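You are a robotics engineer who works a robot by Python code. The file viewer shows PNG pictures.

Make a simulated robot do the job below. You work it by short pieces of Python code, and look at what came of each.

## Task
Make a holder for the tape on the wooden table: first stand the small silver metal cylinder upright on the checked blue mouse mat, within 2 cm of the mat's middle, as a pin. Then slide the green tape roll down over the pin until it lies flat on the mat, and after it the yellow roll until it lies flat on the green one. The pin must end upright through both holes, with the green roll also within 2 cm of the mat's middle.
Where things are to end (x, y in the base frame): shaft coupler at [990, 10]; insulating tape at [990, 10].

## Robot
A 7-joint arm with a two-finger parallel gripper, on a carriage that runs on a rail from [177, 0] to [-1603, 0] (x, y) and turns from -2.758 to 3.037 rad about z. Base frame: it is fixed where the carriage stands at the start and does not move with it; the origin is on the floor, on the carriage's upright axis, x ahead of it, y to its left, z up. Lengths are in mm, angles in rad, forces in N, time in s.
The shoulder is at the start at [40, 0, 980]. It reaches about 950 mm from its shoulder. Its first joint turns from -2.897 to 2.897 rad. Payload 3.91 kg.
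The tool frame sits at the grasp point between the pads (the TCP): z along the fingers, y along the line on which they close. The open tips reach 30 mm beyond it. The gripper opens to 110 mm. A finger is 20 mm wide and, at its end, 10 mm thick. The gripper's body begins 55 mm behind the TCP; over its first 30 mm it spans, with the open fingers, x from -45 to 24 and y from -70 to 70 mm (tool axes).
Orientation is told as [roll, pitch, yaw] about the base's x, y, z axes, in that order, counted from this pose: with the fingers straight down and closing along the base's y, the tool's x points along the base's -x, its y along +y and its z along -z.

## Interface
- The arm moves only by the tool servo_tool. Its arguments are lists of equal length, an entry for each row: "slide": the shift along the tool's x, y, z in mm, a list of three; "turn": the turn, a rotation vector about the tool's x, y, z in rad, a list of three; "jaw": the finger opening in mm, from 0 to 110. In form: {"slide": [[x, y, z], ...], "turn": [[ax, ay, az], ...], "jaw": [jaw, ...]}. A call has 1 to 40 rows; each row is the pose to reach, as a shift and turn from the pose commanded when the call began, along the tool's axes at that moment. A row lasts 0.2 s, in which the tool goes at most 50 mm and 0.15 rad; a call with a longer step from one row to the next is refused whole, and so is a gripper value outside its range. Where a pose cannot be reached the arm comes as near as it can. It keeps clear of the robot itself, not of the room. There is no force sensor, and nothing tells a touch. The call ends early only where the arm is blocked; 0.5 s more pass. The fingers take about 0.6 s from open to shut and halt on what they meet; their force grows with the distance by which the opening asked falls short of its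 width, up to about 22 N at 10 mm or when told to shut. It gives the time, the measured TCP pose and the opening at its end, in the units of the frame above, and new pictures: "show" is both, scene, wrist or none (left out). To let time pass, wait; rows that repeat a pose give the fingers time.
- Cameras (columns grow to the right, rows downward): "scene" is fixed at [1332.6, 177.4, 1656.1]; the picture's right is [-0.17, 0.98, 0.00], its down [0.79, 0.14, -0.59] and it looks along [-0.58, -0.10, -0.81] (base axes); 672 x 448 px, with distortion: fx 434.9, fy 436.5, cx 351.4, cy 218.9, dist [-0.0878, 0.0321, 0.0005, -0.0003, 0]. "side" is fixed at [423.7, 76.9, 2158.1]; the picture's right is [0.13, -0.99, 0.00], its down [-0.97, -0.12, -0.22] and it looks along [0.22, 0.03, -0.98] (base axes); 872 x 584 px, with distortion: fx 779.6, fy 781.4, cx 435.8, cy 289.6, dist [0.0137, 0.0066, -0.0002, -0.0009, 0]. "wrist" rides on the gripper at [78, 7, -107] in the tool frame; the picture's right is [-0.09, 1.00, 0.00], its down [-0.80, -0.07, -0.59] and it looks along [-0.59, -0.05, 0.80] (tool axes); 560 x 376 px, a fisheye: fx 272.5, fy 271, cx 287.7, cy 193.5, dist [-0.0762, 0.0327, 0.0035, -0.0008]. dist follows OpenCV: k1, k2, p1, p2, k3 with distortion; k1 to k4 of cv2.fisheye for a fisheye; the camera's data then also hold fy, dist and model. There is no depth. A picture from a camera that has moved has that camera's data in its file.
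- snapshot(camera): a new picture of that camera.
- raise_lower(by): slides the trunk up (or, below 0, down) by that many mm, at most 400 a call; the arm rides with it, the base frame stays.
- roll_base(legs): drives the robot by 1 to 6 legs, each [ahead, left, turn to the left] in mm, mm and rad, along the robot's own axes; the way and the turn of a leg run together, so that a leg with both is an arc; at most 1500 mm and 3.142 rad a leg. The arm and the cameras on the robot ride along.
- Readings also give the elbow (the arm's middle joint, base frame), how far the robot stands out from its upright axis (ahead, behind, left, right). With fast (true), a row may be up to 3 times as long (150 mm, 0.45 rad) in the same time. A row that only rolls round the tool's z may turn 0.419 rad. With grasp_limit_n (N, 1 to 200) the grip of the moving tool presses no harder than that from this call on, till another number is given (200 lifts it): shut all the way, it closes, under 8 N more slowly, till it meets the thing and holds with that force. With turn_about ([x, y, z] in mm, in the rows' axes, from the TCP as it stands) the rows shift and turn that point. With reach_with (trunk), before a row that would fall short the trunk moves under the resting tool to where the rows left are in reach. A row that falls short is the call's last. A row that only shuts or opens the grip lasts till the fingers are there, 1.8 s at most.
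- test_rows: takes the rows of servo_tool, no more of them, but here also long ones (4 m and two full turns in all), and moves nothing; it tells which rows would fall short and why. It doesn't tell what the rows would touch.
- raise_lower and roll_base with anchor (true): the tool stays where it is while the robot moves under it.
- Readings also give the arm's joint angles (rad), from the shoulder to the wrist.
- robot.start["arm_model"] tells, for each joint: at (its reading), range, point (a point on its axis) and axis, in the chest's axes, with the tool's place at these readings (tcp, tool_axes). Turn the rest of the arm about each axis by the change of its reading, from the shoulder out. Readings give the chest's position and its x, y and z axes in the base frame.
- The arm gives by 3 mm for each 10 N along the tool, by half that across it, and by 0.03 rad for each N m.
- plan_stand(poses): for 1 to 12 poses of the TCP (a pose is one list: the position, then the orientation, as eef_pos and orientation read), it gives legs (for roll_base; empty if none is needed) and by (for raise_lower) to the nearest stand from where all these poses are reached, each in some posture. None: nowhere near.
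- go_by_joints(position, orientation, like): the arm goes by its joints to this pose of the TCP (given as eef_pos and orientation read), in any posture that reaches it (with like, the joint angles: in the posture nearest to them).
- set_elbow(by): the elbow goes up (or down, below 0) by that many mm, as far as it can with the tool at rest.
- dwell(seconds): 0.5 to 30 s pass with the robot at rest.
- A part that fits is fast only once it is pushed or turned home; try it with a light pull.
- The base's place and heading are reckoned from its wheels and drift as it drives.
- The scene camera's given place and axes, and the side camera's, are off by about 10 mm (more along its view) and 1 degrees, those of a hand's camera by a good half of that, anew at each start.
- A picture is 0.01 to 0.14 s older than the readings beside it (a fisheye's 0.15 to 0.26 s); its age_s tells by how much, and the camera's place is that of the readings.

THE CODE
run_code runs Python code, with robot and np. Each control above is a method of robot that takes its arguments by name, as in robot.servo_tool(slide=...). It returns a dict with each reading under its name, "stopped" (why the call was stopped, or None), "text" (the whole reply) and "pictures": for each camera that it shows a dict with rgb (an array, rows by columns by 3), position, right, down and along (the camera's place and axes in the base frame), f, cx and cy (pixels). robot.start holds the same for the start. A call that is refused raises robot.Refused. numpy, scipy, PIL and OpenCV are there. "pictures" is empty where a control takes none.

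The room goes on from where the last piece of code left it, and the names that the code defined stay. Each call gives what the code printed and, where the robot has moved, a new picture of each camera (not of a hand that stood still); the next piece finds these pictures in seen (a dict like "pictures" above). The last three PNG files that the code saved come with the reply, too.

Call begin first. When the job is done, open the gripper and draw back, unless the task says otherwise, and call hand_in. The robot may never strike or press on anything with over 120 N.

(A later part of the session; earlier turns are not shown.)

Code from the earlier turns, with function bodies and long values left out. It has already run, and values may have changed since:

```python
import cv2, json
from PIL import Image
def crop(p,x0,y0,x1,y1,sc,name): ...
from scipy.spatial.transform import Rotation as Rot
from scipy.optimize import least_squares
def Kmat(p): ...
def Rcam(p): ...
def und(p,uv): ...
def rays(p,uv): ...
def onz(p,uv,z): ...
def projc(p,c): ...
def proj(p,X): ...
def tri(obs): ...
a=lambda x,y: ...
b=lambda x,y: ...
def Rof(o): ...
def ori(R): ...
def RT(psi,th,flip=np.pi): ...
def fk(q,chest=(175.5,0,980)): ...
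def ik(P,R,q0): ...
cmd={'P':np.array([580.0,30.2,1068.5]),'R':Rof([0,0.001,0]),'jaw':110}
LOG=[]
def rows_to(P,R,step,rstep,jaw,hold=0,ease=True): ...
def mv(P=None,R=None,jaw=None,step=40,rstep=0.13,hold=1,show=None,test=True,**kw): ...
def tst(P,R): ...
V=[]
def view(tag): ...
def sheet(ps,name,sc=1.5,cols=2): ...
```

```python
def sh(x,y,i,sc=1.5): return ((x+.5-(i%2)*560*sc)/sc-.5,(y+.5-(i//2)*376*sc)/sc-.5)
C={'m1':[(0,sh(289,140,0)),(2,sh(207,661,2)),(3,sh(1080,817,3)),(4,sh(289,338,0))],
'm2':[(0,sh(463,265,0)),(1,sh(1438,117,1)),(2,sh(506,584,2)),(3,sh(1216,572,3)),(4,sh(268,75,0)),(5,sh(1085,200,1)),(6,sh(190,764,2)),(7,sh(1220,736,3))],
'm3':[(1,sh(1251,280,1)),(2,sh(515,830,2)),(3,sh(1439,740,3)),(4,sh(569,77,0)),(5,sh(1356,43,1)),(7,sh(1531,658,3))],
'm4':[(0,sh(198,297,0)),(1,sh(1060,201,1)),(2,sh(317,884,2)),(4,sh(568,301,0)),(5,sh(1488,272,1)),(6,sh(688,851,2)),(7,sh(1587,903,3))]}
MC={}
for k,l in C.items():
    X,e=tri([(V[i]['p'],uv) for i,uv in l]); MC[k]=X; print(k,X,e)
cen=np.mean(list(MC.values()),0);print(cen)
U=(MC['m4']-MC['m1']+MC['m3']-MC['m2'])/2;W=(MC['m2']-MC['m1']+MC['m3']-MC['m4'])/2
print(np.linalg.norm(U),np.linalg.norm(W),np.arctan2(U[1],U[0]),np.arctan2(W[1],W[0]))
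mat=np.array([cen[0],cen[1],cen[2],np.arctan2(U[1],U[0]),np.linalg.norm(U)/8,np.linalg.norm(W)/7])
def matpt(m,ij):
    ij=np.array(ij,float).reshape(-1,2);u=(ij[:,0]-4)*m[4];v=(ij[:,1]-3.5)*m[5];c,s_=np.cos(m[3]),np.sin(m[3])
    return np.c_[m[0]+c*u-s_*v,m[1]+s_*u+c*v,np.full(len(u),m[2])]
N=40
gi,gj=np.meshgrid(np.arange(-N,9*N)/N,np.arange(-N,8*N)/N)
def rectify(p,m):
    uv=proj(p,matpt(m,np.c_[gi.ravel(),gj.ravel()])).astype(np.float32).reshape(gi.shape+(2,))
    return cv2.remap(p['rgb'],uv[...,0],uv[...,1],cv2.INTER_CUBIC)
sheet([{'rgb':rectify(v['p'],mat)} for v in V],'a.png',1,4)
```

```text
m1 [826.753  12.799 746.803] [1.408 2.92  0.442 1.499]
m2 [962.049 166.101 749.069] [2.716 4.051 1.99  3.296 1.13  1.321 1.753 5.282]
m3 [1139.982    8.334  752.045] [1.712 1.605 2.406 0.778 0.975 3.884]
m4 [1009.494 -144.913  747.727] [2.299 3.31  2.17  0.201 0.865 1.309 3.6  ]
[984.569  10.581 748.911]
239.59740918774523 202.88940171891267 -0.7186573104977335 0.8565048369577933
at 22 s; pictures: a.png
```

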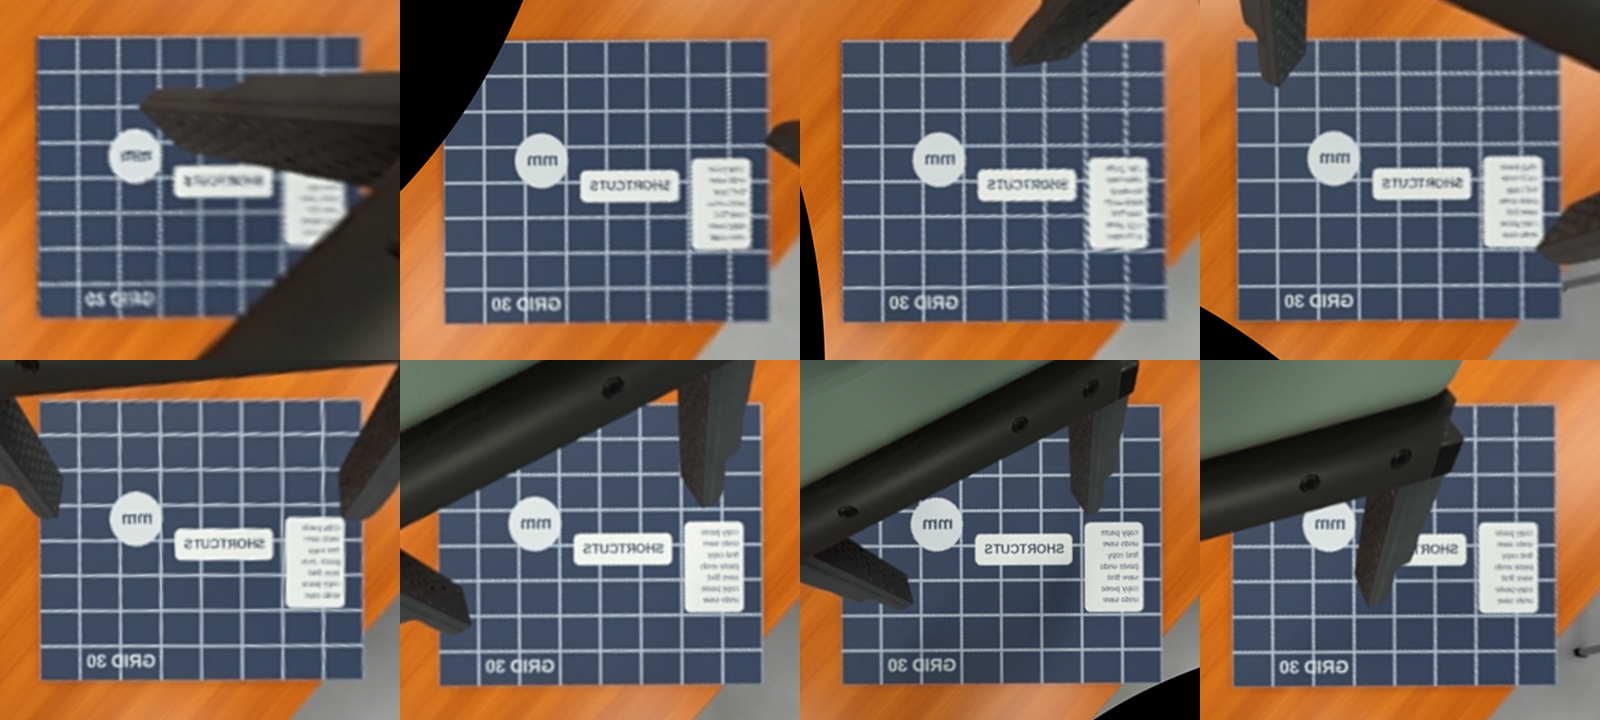

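```python
mat[5]=np.linalg.norm(W)/8
def matpt(m,ij):
    ij=np.array(ij,float).reshape(-1,2);u=(ij[:,0]-4)*m[4];v=(ij[:,1]-4)*m[5];c,s_=np.cos(m[3]),np.sin(m[3])
    return np.c_[m[0]+c*u-s_*v,m[1]+s_*u+c*v,np.full(len(u),m[2])]
gi,gj=np.meshgrid(np.arange(-N,9*N)/N,np.arange(-N,9*N)/N)
xx=np.arange(-12,13);g=np.exp(-xx**2/(2*1.8**2));T=np.maximum(g[None,:],g[:,None]).astype(np.float32)
def crossings(p,m,rad=9,thr=0.82):
    im=rectify(p,m).astype(np.float32);G=im[...,2]
    cc=cv2.matchTemplate(G,T,cv2.TM_CCOEFF_NORMED);IJ=[];UV=[]
    for i in range(1,8):
        for j in range(1,8):
            x0=(i+1)*N-12;y0=(j+1)*N-12
            w=cc[y0-rad:y0+rad+1,x0-rad:x0+rad+1];k=np.unravel_index(w.argmax(),w.shape)
            if w.max()<thr or min(k)==0 or max(k)==2*rad: continue
            y,x=k
            dx=(w[y,x-1]-w[y,x+1])/(2*(w[y,x-1]-2*w[y,x]+w[y,x+1]));dy=(w[y-1,x]-w[y+1,x])/(2*(w[y-1,x]-2*w[y,x]+w[y+1,x]))
            IJ.append((i,j));UV.append(proj(p,matpt(m,[(i+(x-rad+dx)/N,j+(y-rad+dy)/N)]))[0])
    return np.array(IJ),np.array(UV)
for v in V:
    v['ij'],v['uv']=crossings(v['p'],mat);print(v['tag'],len(v['ij']), 'nominal mount',v['R'].T@(v['p']['position']-v['P']),Rot.from_matrix(v['R'].T@Rcam(v['p'])).as_rotvec())
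tc0=np.mean([v['R'].T@(v['p']['position']-v['P']) for v in V],0);Rc0=Rot.from_matrix([v['R'].T@Rcam(v['p']) for v in V]).mean().as_matrix()
def campose(p,P,R,he):
    q=dict(p);Rw=R@Rc0@Rot.from_rotvec(he[3:6]).as_matrix()
    q.update(position=P+R@(tc0+he[:3]),right=Rw[:,0],down=Rw[:,1],along=Rw[:,2]);return q
def prior(v):
    P=(v['P']+v['cP'])/2;R=Rot.from_matrix([v['R'],v['cR']]).mean().as_matrix();return P,R
def BA(VV):
    def f(x):
        he=x[:6];m=x[6:12];res=[he[:3]/5,he[3:]/0.01]
        for k,v in enumerate(VV):
            d=x[12+6*k:18+6*k];P,R=prior(v)
            q=campose(v['p'],P+d[:3],Rot.from_rotvec(d[3:]).as_matrix()@R,he)
            res+=[((proj(q,matpt(m,v['ij']))-v['uv'])/0.25).ravel(),d[:3]/0.5,d[3:]/0.002]
        return np.concatenate(res)
    o=least_squares(f,np.r_[np.zeros(6),mat,np.zeros(6*len(VV))],loss='soft_l1',x_scale='jac')
    cov=np.linalg.inv(o.jac.T@o.jac);sd_=np.sqrt(np.diag(cov))
    print('he',o.x[:6],sd_[:6]);print('mat',o.x[6:12],sd_[6:12]);print(o.x[12:].reshape(-1,6));print('rms',np.sqrt(np.mean(o.fun**2)))
    return o
o=BA(V);he=o.x[:6];mat=o.x[6:12].copy()
```

```text
a 23 nominal mount [  76.775    7.532 -106.337] [-0.481 -0.525  1.596]
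b 34 nominal mount [  76.252    8.392 -106.691] [-0.483 -0.524  1.597]
c 37 nominal mount [  77.026    7.498 -106.748] [-0.484 -0.524  1.595]
d 36 nominal mount [  79.402    6.728 -107.446] [-0.484 -0.53   1.598]
e 37 nominal mount [  77.29     8.023 -106.608] [-0.483 -0.527  1.597]
f 28 nominal mount [  76.398    8.233 -106.738] [-0.485 -0.526  1.6  ]
g 22 nominal mount [  77.193    7.463 -106.172] [-0.484 -0.525  1.599]
h 22 nominal mount [  77.458    6.427 -108.301] [-0.483 -0.525  1.597]
he [  3.576   2.775 -12.781  -0.      0.     -0.002] [0.52  0.505 2.267 0.001 0.002 0.002]
mat [984.839   9.46  754.228  -0.722  31.227  26.227] [1.09  0.322 2.59  0.003 0.119 0.099]
[[ 0.063  0.153 -0.118  0.     0.     0.002]
 [ 0.057  0.071  0.216  0.    -0.     0.001]
 [-0.297 -0.622 -0.009 -0.001 -0.     0.001]
 [ 0.021  0.182 -0.071 -0.    -0.     0.   ]
 [ 0.125  0.374  0.171  0.002  0.    -0.002]
 [-0.167 -0.442 -0.345 -0.     0.001 -0.001]
 [-0.097  0.03   0.064  0.001  0.    -0.   ]
 [ 0.286  0.004  0.055  0.001 -0.001 -0.   ]]
rms 0.36090443791452215
at 22 s; pictures: none, as the robot has not moved
```

```python
def toolcam(he): return campose(V[0]['p'],np.zeros(3),np.eye(3),he)
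pts=[(10,-55,30),(-10,-55,30),(10,55,30),(-10,55,30),(10,-65,30),(10,65,30)]
print(proj(toolcam(np.zeros(6)),pts));print(proj(toolcam(he),pts))
def zoom(p,x0,y0,x1,y1,sc,marks=(),lines=(),gam=1.0):
    im=p['rgb'][y0:y1,x0:x1]
    if gam!=1: im=(255*(im/255.)**gam).astype(np.uint8)
    im=cv2.resize(im,None,fx=sc,fy=sc,interpolation=cv2.INTER_CUBIC)
    tr=lambda uv:((np.array(uv,float).reshape(-1,2)-[x0,y0]+.5)*sc-.5)
    for uv,col in marks:
        for u in tr(uv): cv2.circle(im,(int(u[0]*16),int(u[1]*16)),40,col,-1,cv2.LINE_AA,4)
    for uv,col in lines: cv2.polylines(im,[(tr(uv)*16).astype(np.int32)],False,col,1,cv2.LINE_AA,4)
    return im
mk=[(proj(toolcam(np.zeros(6)),pts),(255,0,0)),(proj(toolcam(he),pts),(0,255,0))]
p=V[1]['p'];p2=V[5]['p']
Image.fromarray(np.vstack([np.hstack([zoom(q,140,130,230,220,8,mk,gam=0.6),zoom(q,350,120,440,210,8,mk,gam=0.6)]) for q in (p,V[7]['p'])])).save('a.png')
```

```text
[[192.947 154.911]
 [201.058 182.271]
 [379.574 140.079]
 [377.007 169.188]
 [178.48  156.852]
 [395.142 139.69 ]]
[[196.233 150.451]
 [203.45  176.098]
 [369.234 136.66 ]
 [367.431 163.987]
 [182.693 152.272]
 [384.032 136.289]]
at 22 s; pictures: a.png
```

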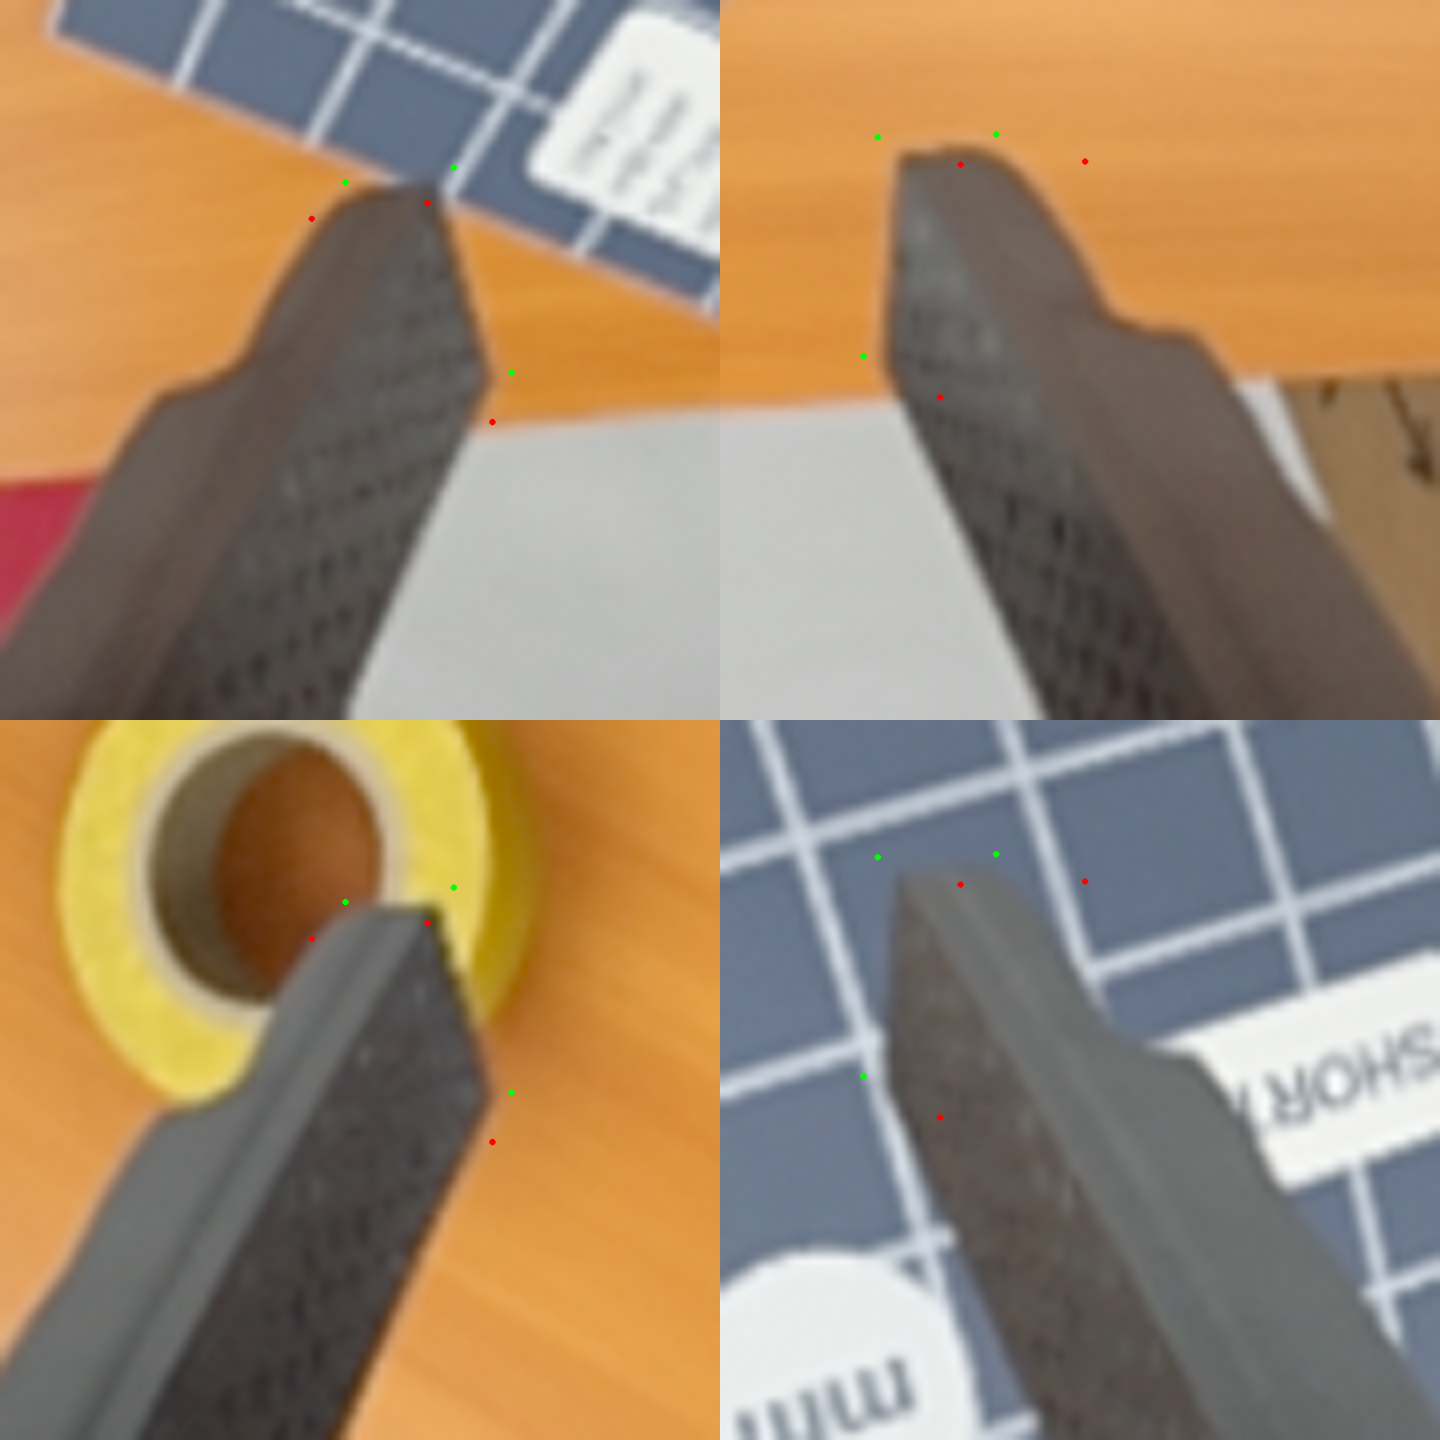

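```python
TIP=np.array([(10,-55,30),(-10,-55,30),(10,55,30),(-10,55,30)],float);TUV=np.array([(194.2,152.6),(200.9,177.3),(371.9,138.7),(370.1,165.2)])
def BA(VV,tips=True):
    def f(x):
        he=x[:6];m=x[6:12];res=[he[:3]/6,he[3:]/0.01]
        if tips: res.append((proj(toolcam(he),TIP)-TUV).ravel()/0.5)
        for k,v in enumerate(VV):
            d=x[12+6*k:18+6*k];P,R=prior(v)
            q=campose(v['p'],P+d[:3],Rot.from_rotvec(d[3:]).as_matrix()@R,he)
            res+=[((proj(q,matpt(m,v['ij']))-v['uv'])/0.25).ravel(),d[:3]/0.5,d[3:]/0.002]
        return np.concatenate(res)
    o=least_squares(f,np.r_[np.zeros(6),mat,np.zeros(6*len(VV))],loss='soft_l1',x_scale='jac')
    cov=np.linalg.inv(o.jac.T@o.jac);sd_=np.sqrt(np.diag(cov))
    print('he',o.x[:6],sd_[:6]);print('mat',o.x[6:12],sd_[6:12]);print(o.x[12:].reshape(-1,6));print('rms',np.sqrt(np.mean(o.fun**2)),'tips',proj(toolcam(o.x[:6]),TIP)-TUV)
    for k,v in enumerate(VV):
        d=o.x[12+6*k:18+6*k];P,R=prior(v);v['c']=campose(v['p'],P+d[:3],Rot.from_rotvec(d[3:]).as_matrix()@R,o.x[:6])
    return o
o=BA(V);he=o.x[:6];mat=o.x[6:12].copy()
for v in V: print(v['tag'],fk(v['q'])[0]-v['cP'],Rot.from_matrix(fk(v['q'])[1]@v['cR'].T).as_rotvec())
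mv([875,335,880],RT(0.8,0.5),hold=3);view('pin1')
mv([820,300,860],RT(0.8,0.6),hold=3);view('pin2')
sheet([v['p'] for v in V[8:]],'a.png')
```

```text
he [ 2.716  2.608 -8.674 -0.     0.001 -0.003] [0.426 0.392 0.699 0.001 0.002 0.002]
mat [985.965   9.771 751.039  -0.721  31.139  26.156] [0.41  0.335 0.894 0.002 0.107 0.09 ]
[[ 0.425 -0.002 -0.099 -0.    -0.     0.002]
 [-0.288  0.261  0.074  0.001  0.     0.001]
 [-0.541 -0.108 -0.097 -0.    -0.     0.001]
 [ 0.125  0.821 -0.064  0.    -0.     0.   ]
 [ 0.197  0.678  0.197  0.002  0.    -0.002]
 [-0.197 -0.623 -0.311 -0.     0.001 -0.001]
 [-0.122 -0.167  0.265  0.001  0.001 -0.   ]
 [ 0.357 -0.692  0.029  0.    -0.001 -0.   ]]
rms 0.41201284504252855 tips [[-0.009 -0.374]
 [ 0.769  1.039]
 [-0.731 -0.354]
 [-0.956  1.004]]
a [-0.057  0.048  0.191] [ 0.002 -0.003  0.005]
b [0.494 0.012 0.665] [ 0.     0.004 -0.001]
c [-0.064 -1.613 -0.464] [ 0.002  0.001 -0.   ]
d [ 0.698  0.066 -0.037] [ 0.003 -0.003  0.001]
e [ 0.288 -0.331  1.25 ] [ 0.003 -0.002 -0.005]
f [ 0.333  0.269 -0.403] [0.    0.002 0.001]
g [0.687 0.202 0.86 ] [ 0.001 -0.     0.002]
h [0.268 0.685 0.304] [-0.    -0.002  0.001]
pos [875.3, 335.0, 880.2] err [0.3 0.  0.2] [ 0.    -0.001  0.003] open 110.0 q [-0.588, 0.88, -0.302, 1.206, 0.653, 0.688, 2.356] stop None chest z 979.6
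pos [818.9, 299.5, 860.2] err [-1.1 -0.5  0.2] [-0.002 -0.004  0.002] open 110.0 q [-0.454, 0.707, -0.086, 1.607, 0.824, 0.372, 2.037] stop None chest z 979.6
at 27 s; pictures: scene, wrist, side, a.png
```

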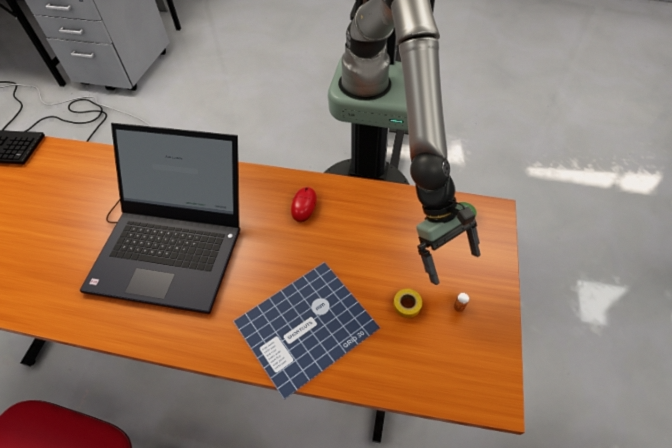

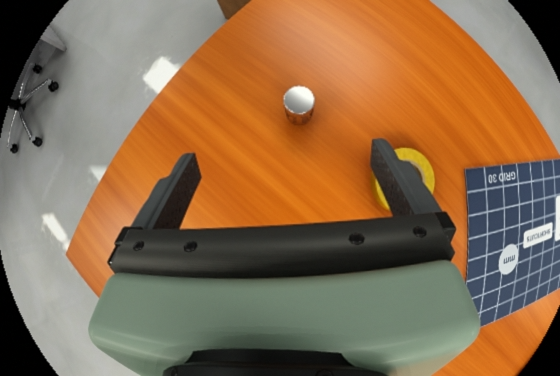

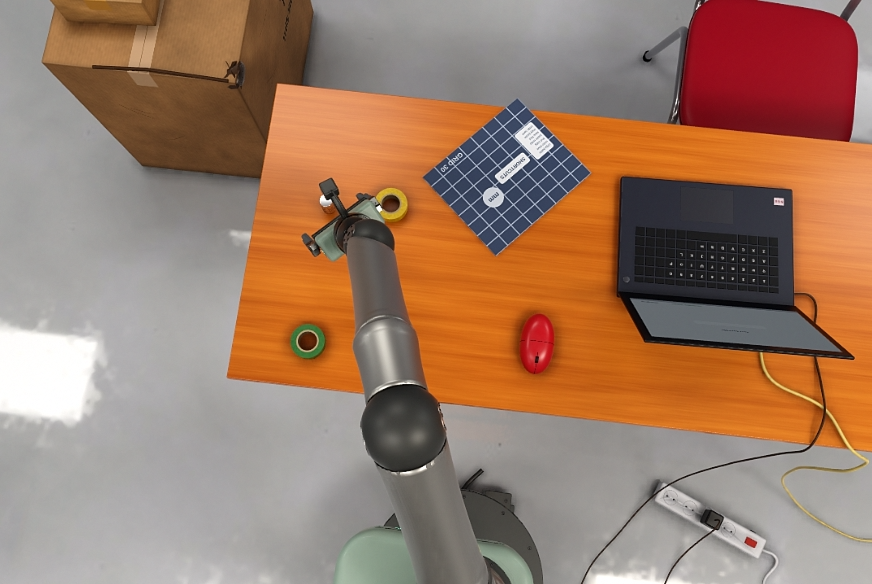

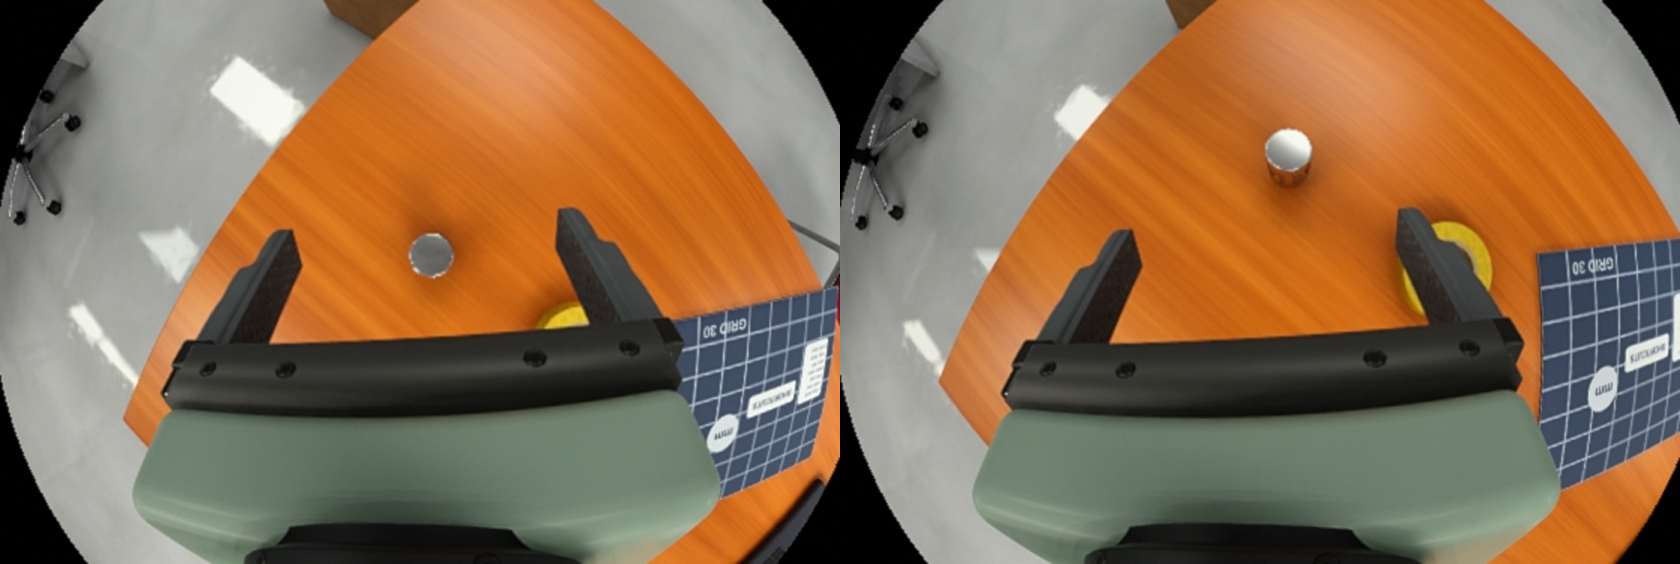

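```python
for v in V[8:]: v['ij'],v['uv']=crossings(campose(v['p'],*prior(v),he),mat);print(len(v['ij']))
o=BA(V);he=o.x[:6];mat=o.x[6:12].copy()
obs=[(0,sh(655,227,0)),(5,sh(917,244,1)),(6,sh(18,817,2)),(7,sh(967,740,3)),(8,sh(431,255,0)),(9,sh(1288,149,1))]
PT,e=tri([(V[i]['c'],uv) for i,uv in obs]);print('pin top',PT,e)
obs=[(1,sh(1523,57,1)),(4,sh(160,97,0)),(5,sh(1008,261,1)),(6,sh(108,836,2)),(7,sh(1101,786,3))]
YT,e=tri([(V[i]['c'],uv) for i,uv in obs]);print('yel top',YT,e)
tt=np.linspace(0,2*np.pi,73)
def circ(c,r,z=None): return np.c_[c[0]+r*np.cos(tt),c[1]+r*np.sin(tt),np.full(len(tt),c[2] if z is None else z)]
def around(p,X,h,sc,lines=(),marks=(),gam=1.0):
    u=proj(p,X)[0];x0=int(np.clip(u[0]-h,0,p['rgb'].shape[1]-2*h));y0=int(np.clip(u[1]-h,0,p['rgb'].shape[0]-2*h))
    return zoom(p,x0,y0,x0+2*h,y0+2*h,sc,[(proj(p,m),c) for m,c in marks],[(proj(p,l),c) for l,c in lines],gam)
zt=748
row1=[around(V[i]['c'],PT-[0,0,20],30,7,[(circ(PT,11),(0,255,0)),(circ(PT,11,zt),(0,255,255))]) for i in (0,6,7,9)]
row2=[around(V[i]['c'],YT-[0,0,10],42,5,[(circ(YT,31),(255,0,0)),(circ(YT,16),(255,0,0)),(circ(YT,31,zt),(0,255,255)),(circ(YT,16,zt),(0,255,255))]) for i in (1,4,6,7)]
Image.fromarray(np.vstack([np.hstack(row1),np.hstack(row2)])).save('a.png')
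```

```text
30
32
he [ 2.913  2.666 -9.202  0.001  0.002 -0.004] [0.34  0.304 0.607 0.001 0.001 0.001]
mat [986.238   9.733 750.509  -0.72   31.253  26.254] [0.35  0.301 0.753 0.001 0.054 0.045]
[[ 0.106  0.051  0.02  -0.    -0.001  0.002]
 [-0.219  0.169  0.139  0.001 -0.     0.001]
 [-0.595 -0.109 -0.052 -0.    -0.     0.001]
 [ 0.038  0.916 -0.036  0.    -0.     0.   ]
 [ 0.153  0.754  0.209  0.002  0.    -0.002]
 [-0.135 -0.506 -0.329 -0.     0.001 -0.001]
 [ 0.028 -0.085  0.012  0.001  0.001  0.   ]
 [ 0.24  -0.309 -0.089  0.001 -0.     0.   ]
 [-0.06   0.107 -0.002  0.001 -0.     0.   ]
 [ 0.277 -0.527  0.095 -0.001 -0.003 -0.001]]
rms 0.405875281053534 tips [[ 0.059 -0.382]
 [ 0.776  0.968]
 [-1.22  -0.187]
 [-1.441  1.089]]
pin top [877.802 338.812 788.42 ] [2.452 1.493 1.094 0.892 0.82  0.709]
yel top [895.995 220.081 768.563] [1.119 0.637 0.964 0.1   1.236]
at 27 s; pictures: a.png
```

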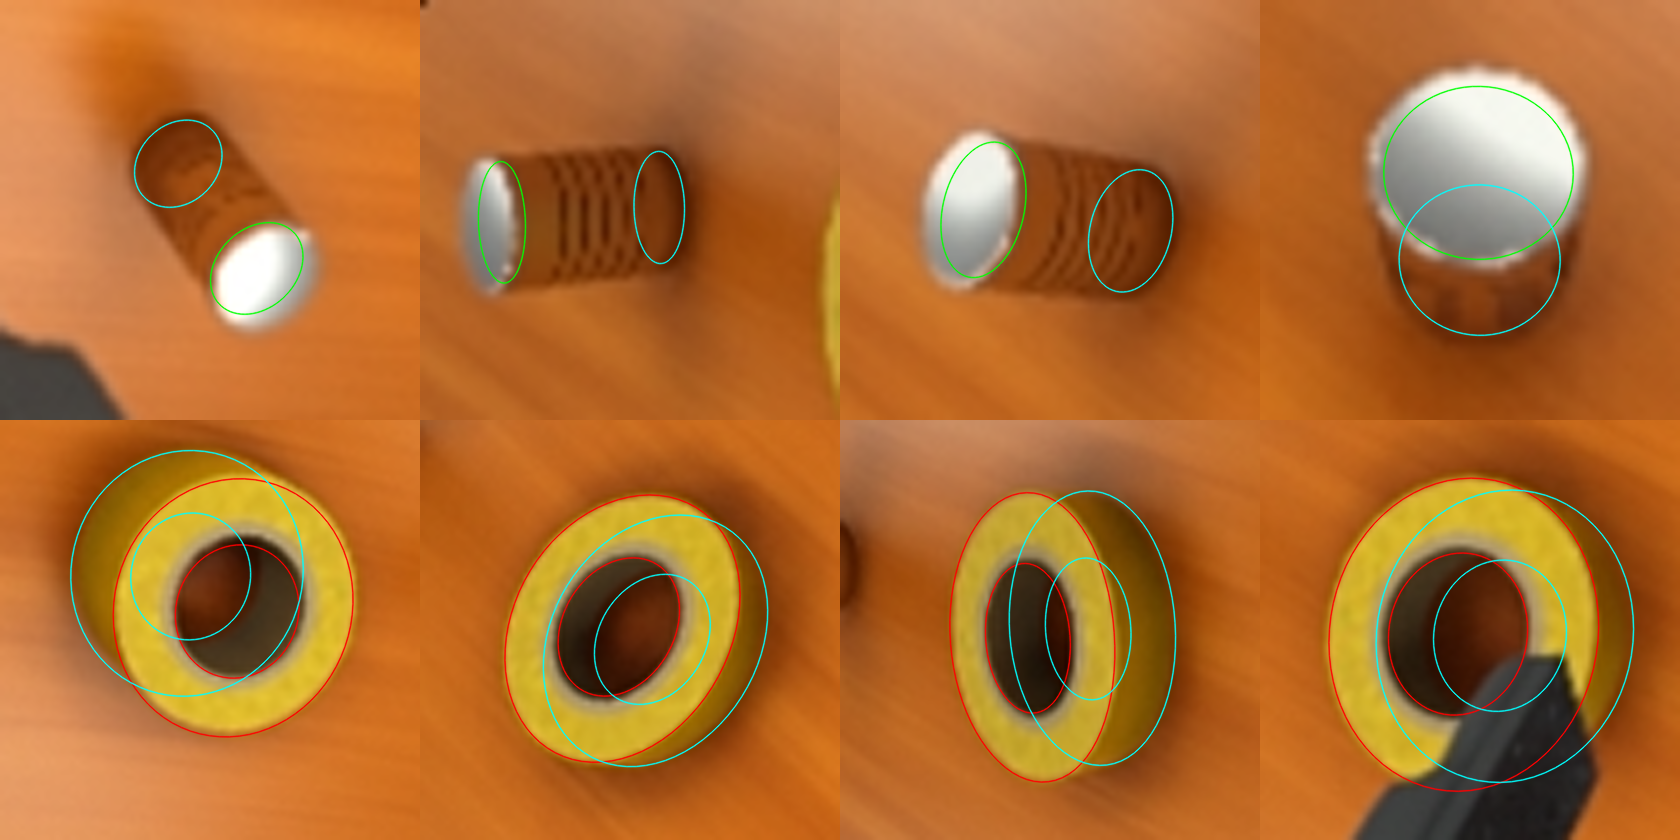

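```python
from scipy.ndimage import map_coordinates, gaussian_filter
def edges(p,G,pts,ptsin,rng,sign,minmag):
    u=proj(p,pts);t=np.roll(u,-1,0)-np.roll(u,1,0);n=np.c_[t[:,1],-t[:,0]];n/=np.linalg.norm(n,axis=1)[:,None]
    n*=np.sign(np.sum(n*(u-proj(p,ptsin)),1))[:,None]
    ss=np.arange(-rng,rng+.01,0.1);S=u[:,None,:]+ss[None,:,None]*n[:,None,:]
    f=lambda S:map_coordinates(G,[S[...,1],S[...,0]],order=3,mode='nearest')
    gr=sign*(f(S+0.7*n[:,None,:])-f(S-0.7*n[:,None,:]))
    k=gr.argmax(1);mag=gr.max(1);ok=(mag>minmag)&(k>0)&(k<len(ss)-1)
    return S[np.arange(len(u)),k][ok],n[ok],ok
def fitcirc(ps,feat,x0,sign,minmag,rng=4,fix=None,it=3,maskf=None):
    x=np.array(x0,float)
    for _ in range(it):
        E=[]
        for p in ps:
            uv,n,ok=edges(p,feat(p['rgb'].astype(float)),circ(x,x[3])[:-1],x[:3],rng,sign,minmag)
            if maskf is not None:
                m=maskf(p,uv);idx=np.where(ok)[0];ok[idx[~m]]=False;uv=uv[m];n=n[m]
            E.append((p,uv,n,ok))
        def f(y):
            r_=[np.sum((proj(p,circ(y,y[3])[:-1][ok])-uv)*n,1) for p,uv,n,ok in E if ok.any()]
            if fix: r_.append(np.array([(y[i]-v)*100 for i,v in fix.items()]))
            return np.concatenate(r_)
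        o=least_squares(f,x,loss='cauchy',f_scale=0.5);x=o.x;rng=max(2,rng*0.7)
    print('circle',x,'n',[int(e[3].sum()) for e in E],'med res',np.median(np.abs(o.fun)).round(2))
    return x
blue=lambda a:np.minimum(a[...,2],120)
PIN=fitcirc([V[i]['c'] for i in (0,5,6,7,8,9)],blue,[878,339,792,12.5],-1,12)
yel=lambda a:a[...,1]
YO=fitcirc([V[i]['c'] for i in (1,4,5,6,7)],yel,[*YT,32],-1,12,3)
YI=fitcirc([V[i]['c'] for i in (1,4,5,6,7)],yel,[*YT,16.5],1,12,3)
zt=747.5
row1=[around(V[i]['c'],PIN[:3]-[0,0,20],30,7,[(circ(PIN,PIN[3]),(0,255,0)),(circ(PIN,PIN[3],zt),(0,255,255))],gam=0.7) for i in (0,6,7,9)]
row2=[around(V[i]['c'],YT-[0,0,10],42,5,[(circ(YO,YO[3]),(255,0,0)),(circ(YI,YI[3]),(255,0,0)),(circ(YO,YO[3],zt),(0,255,255)),(circ(YI,YI[3],zt),(0,255,255))],gam=0.7) for i in (1,4,6,7)]
Image.fromarray(np.vstack([np.hstack(row1),np.hstack(row2)])).save('a.png')
```

```text
circle [877.497 338.519 791.95   12.816] n [72, 72, 72, 72, 72, 72] med res 0.2
circle [895.404 221.644 766.261  31.147] n [72, 72, 72, 72, 58] med res 0.1
circle [895.421 221.603 766.403  17.061] n [72, 72, 72, 72, 60] med res 0.1
at 27 s; pictures: a.png
```

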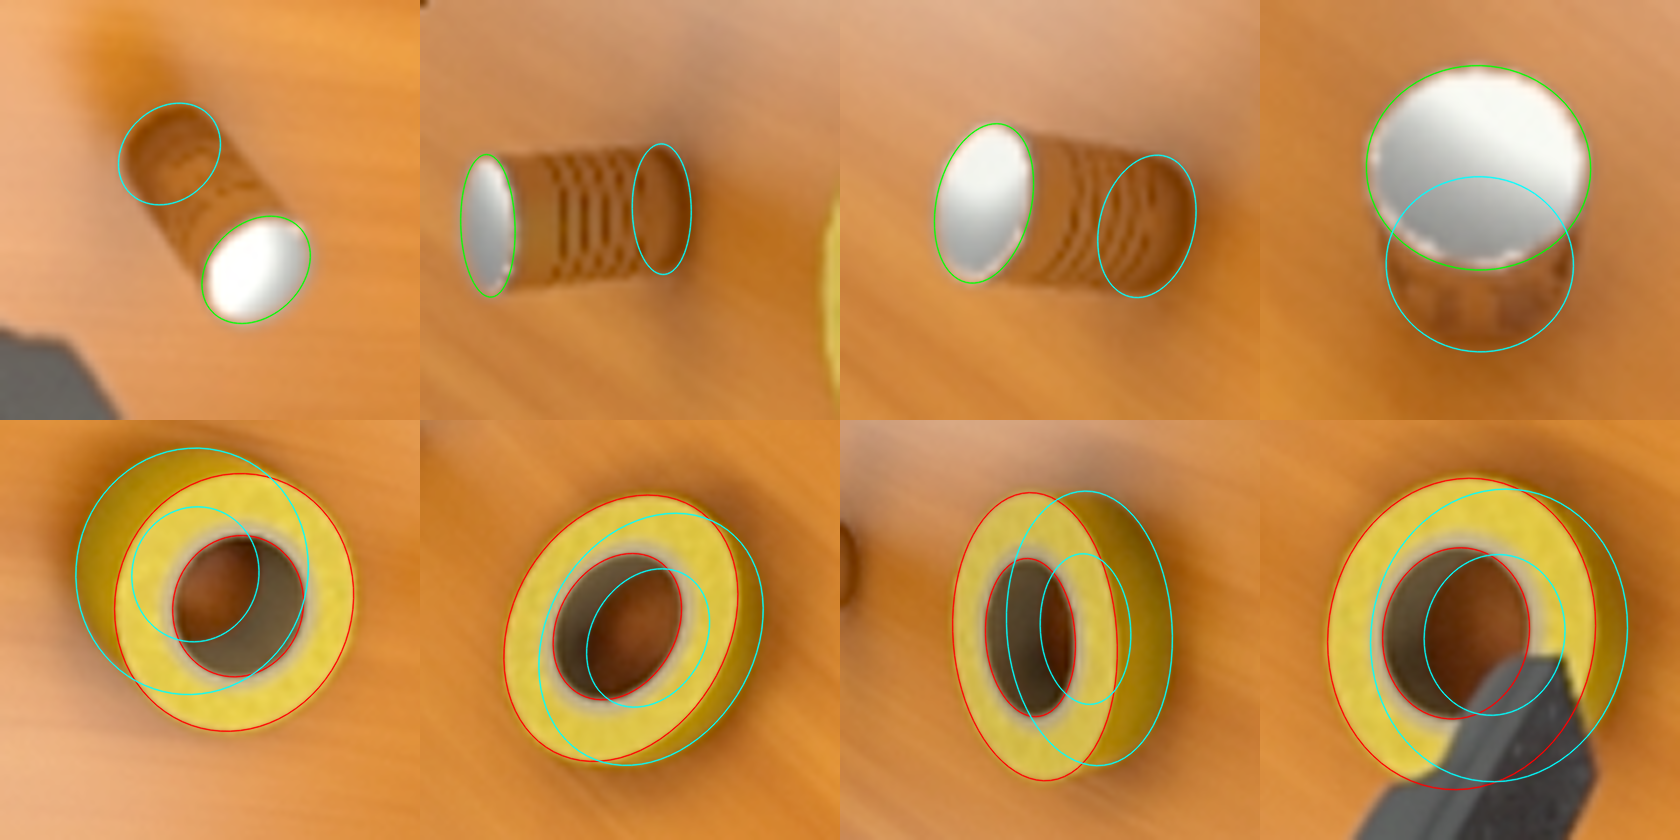

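```python
ZT=747.5
Rp=RT(0.8,0.5)
Gp=np.array([PIN[0],PIN[1],775])-15*Rp[:,2]
mv(Gp+[0,0,70],Rp,jaw=70)
mv(Gp+[0,0,35],step=20,hold=3);p=view('pin3')
v=V[-1];v['c']=campose(p,*prior(v),he)
x=fitcirc([v['c']],blue,PIN,-1,12,fix={2:PIN[2]})
Image.fromarray(around(v['c'],PIN[:3],110,4,[(circ(PIN,PIN[3]),(0,255,0)),(circ(PIN,PIN[3],ZT),(0,255,255))])).save('a.png')
```

```text
pos [871.6, 334.0, 858.9] err [-0.9  0.6  0.7] [0.002 0.003 0.001] open 70.2 q [-0.581, 0.897, -0.288, 1.237, 0.681, 0.644, 2.32] stop None chest z 979.6
pos [871.5, 333.3, 823.1] err [-1.  -0.1 -0.1] [ 0.004 -0.004 -0.001] open 70.2 q [-0.564, 0.944, -0.255, 1.25, 0.707, 0.583, 2.278] stop None chest z 979.6
circle [877.497 338.519 791.95   12.816] n [0] med res 0.0
at 29 s; pictures: scene, wrist, side, a.png
```

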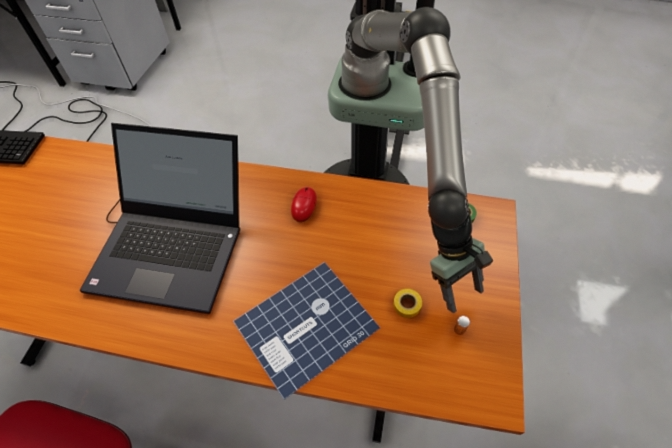

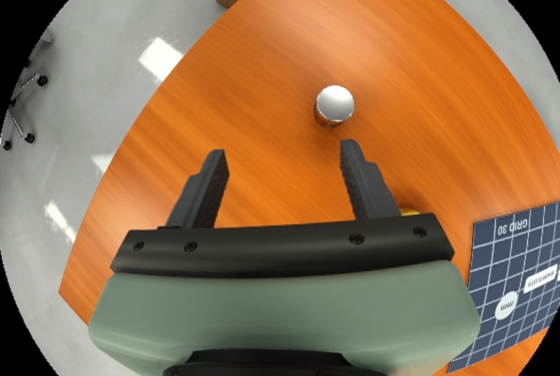

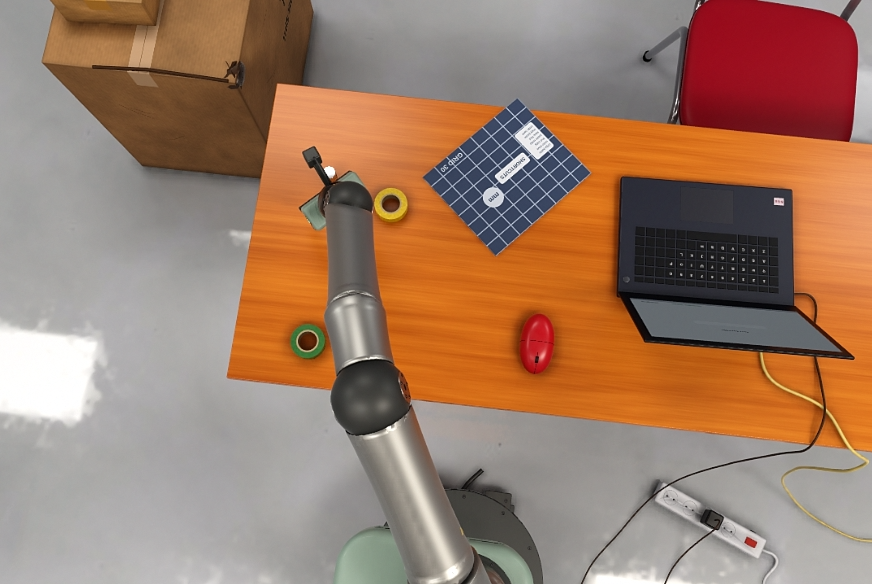

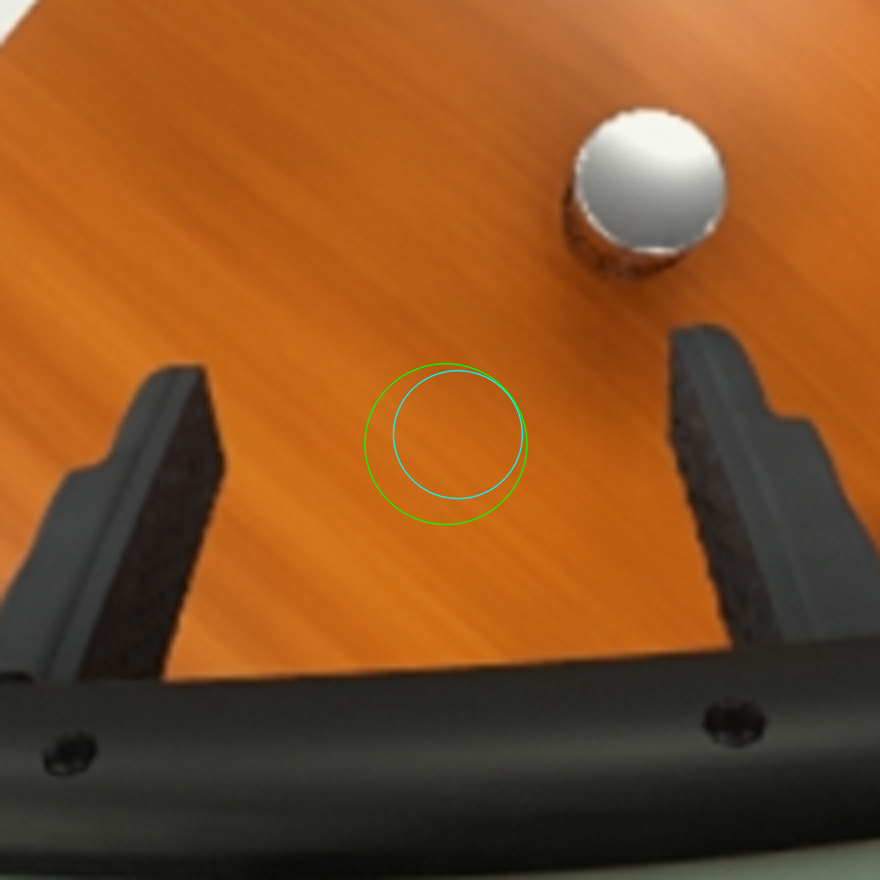

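```python
g=onz(V[-1]['c'],(335,104),PIN[2]);PIN2=fitcirc([V[-1]['c']],blue,[*g,12.8],-1,12,fix={2:PIN[2]})
def look(tag):
    p=view(tag);v=V[-1];v['c']=campose(p,*prior(v),he);return v['c']
mv(cmd['P']+[0,0,45],step=25,hold=3)
robot.dwell(seconds=2)
c1=look('pin4')
fitcirc([c1],blue,PIN2,-1,12,fix={2:PIN[2]})
x=fitcirc([c1,V[-2]['c']],blue,PIN2,-1,12)
Image.fromarray(around(c1,PIN2[:3],80,5,[(circ(PIN2,PIN2[3]),(0,255,0)),(circ(PIN2,PIN2[3],ZT),(0,255,255))])).save('a.png')
```

```text
circle [931.723 342.57  791.95   12.599] n [72] med res 0.19
pos [872.1, 333.0, 869.8] err [-0.4 -0.4  1.6] [ 0.004 -0.004 -0.001] open 70.2 q [-0.585, 0.885, -0.295, 1.234, 0.675, 0.66, 2.328] stop None chest z 979.6
circle [931.939 342.349 791.95   12.733] n [72] med res 0.2
circle [932.892 342.656 787.226  12.969] n [72, 72] med res 0.2
at 33 s; pictures: scene, wrist, side, a.png
```

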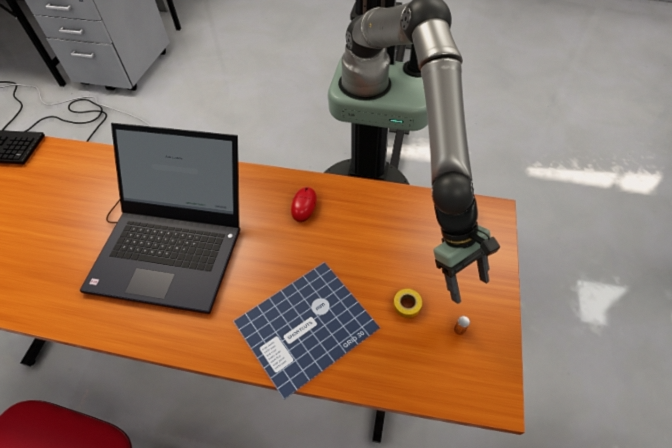

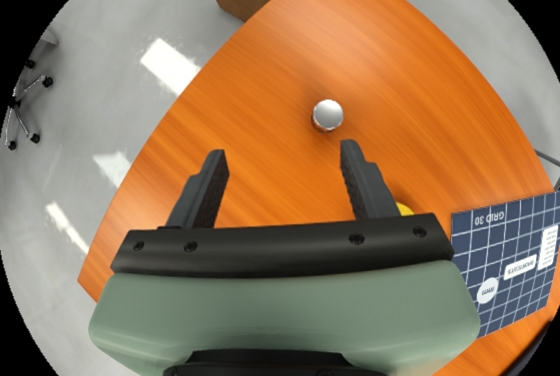

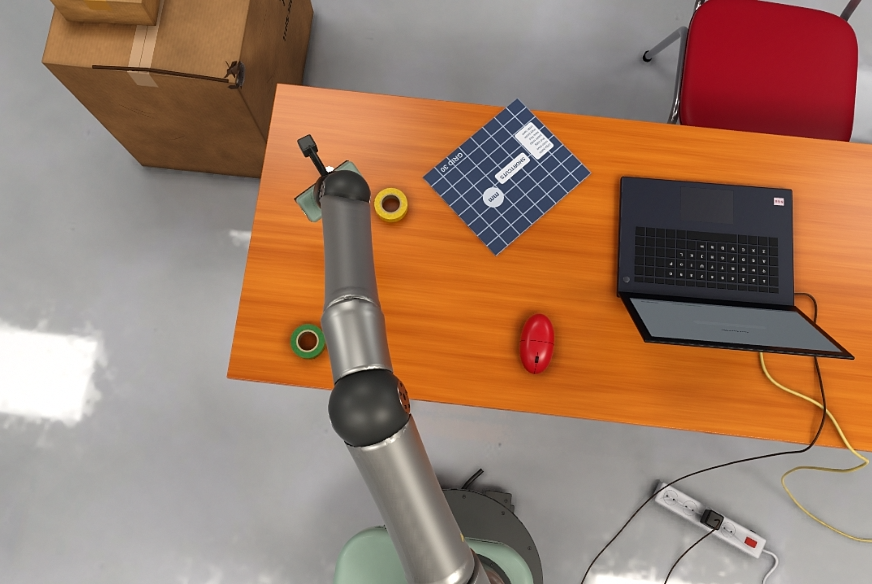

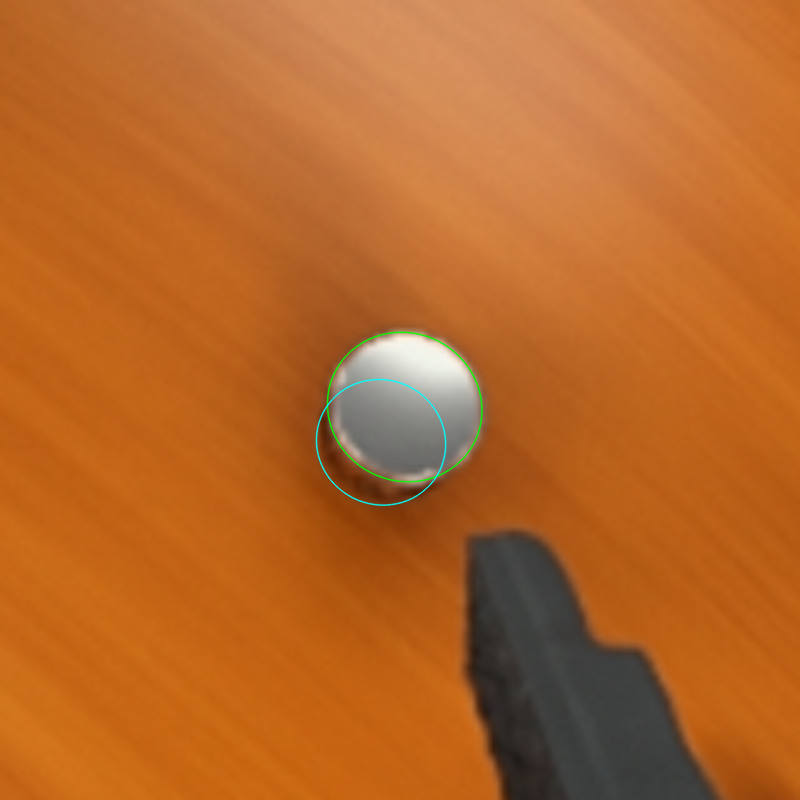

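```python
PIN=np.array([931.8,342.5,791.95,12.7])
Rp=RT(0.7,0.5)
Gp=np.array([PIN[0],PIN[1],775])-15*Rp[:,2]
tst(Gp,Rp)
mv(Gp+[0,0,80],Rp,step=25)
mv(Gp+[0,0,45],step=20,hold=3);c=look('pin5')
x=fitcirc([c],blue,PIN,-1,12,fix={2:PIN[2]})
Image.fromarray(around(c,PIN[:3],110,4,[(circ(PIN,PIN[3]),(0,255,0)),(circ(PIN,PIN[3],ZT),(0,255,255))])).save('a.png')
```

```text
every row is in reach
pos [926.0, 337.9, 868.5] err [-0.3  0.   0.3] [ 0.002  0.003 -0.001] open 70.2 q [-0.569, 1.051, -0.38, 0.922, 0.648, 0.792, 2.531] stop None chest z 979.6
pos [926.3, 338.6, 833.7] err [0.  0.7 0.5] [ 0.001  0.002 -0.002] open 70.2 q [-0.564, 1.093, -0.36, 0.937, 0.663, 0.735, 2.505] stop None chest z 979.6
circle [931.408 342.244 791.95   12.523] n [72] med res 0.18
at 36 s; pictures: scene, wrist, side, a.png
```

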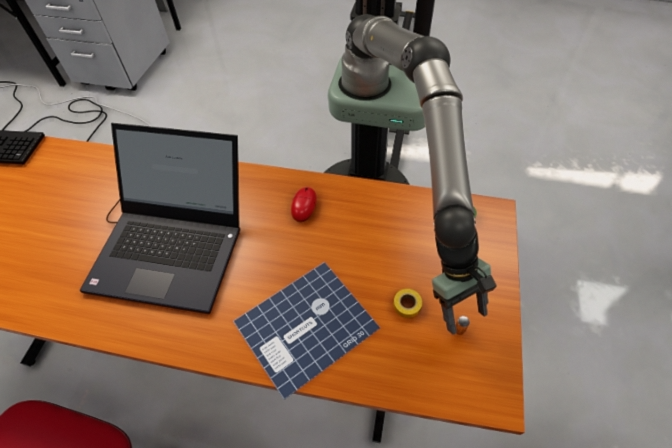

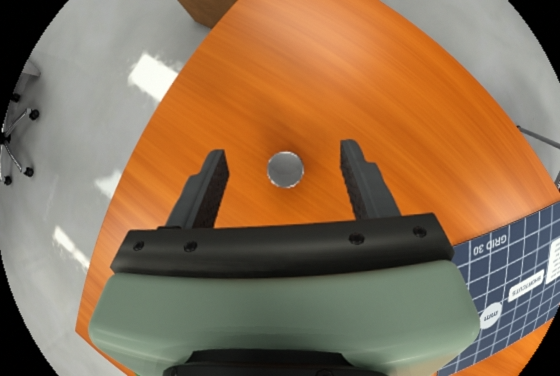

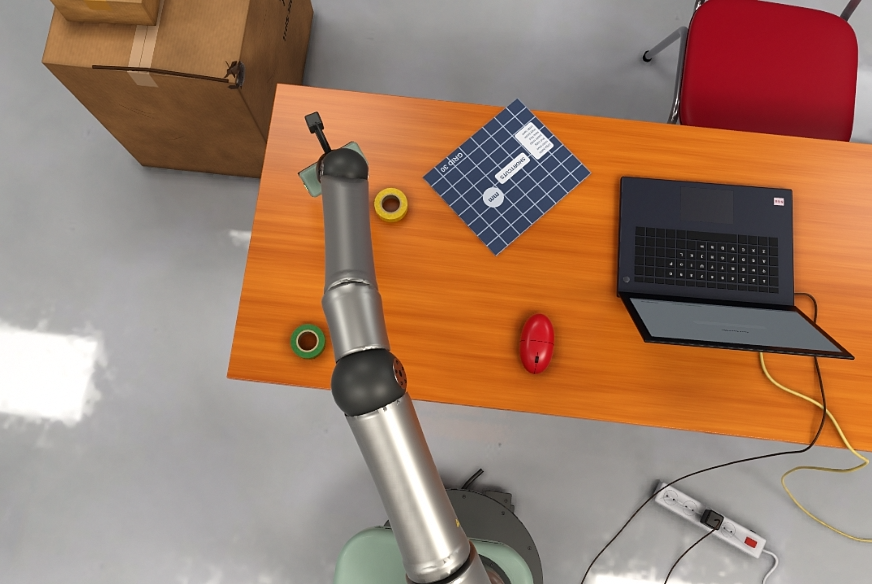

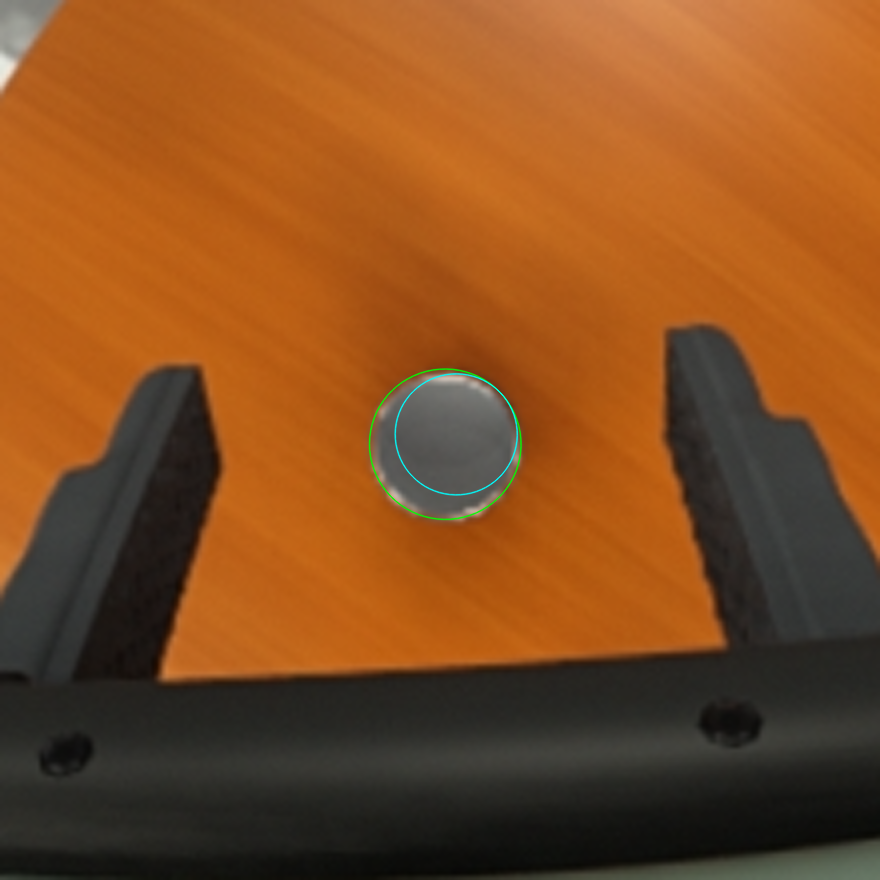

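```python
Gp=np.array([931.5,342.3,775])-15*Rp[:,2]
mv(Gp,step=12,hold=3);c=look('pin6')
x=fitcirc([c],blue,PIN,-1,12,fix={2:PIN[2]})
Image.fromarray(around(c,PIN[:3],110,4,[(circ(PIN,PIN[3]),(0,255,0)),(circ(PIN,PIN[3],ZT),(0,255,255))])).save('a.png')
```

```text
pos [927.0, 337.9, 789.1] err [1.  0.2 0.9] [ 0.001  0.002 -0.002] open 70.2 q [-0.552, 1.148, -0.33, 0.944, 0.682, 0.668, 2.471] stop None chest z 979.6
circle [931.822 342.136 791.95   12.402] n [72] med res 0.2
at 38 s; pictures: scene, wrist, side, a.png
```

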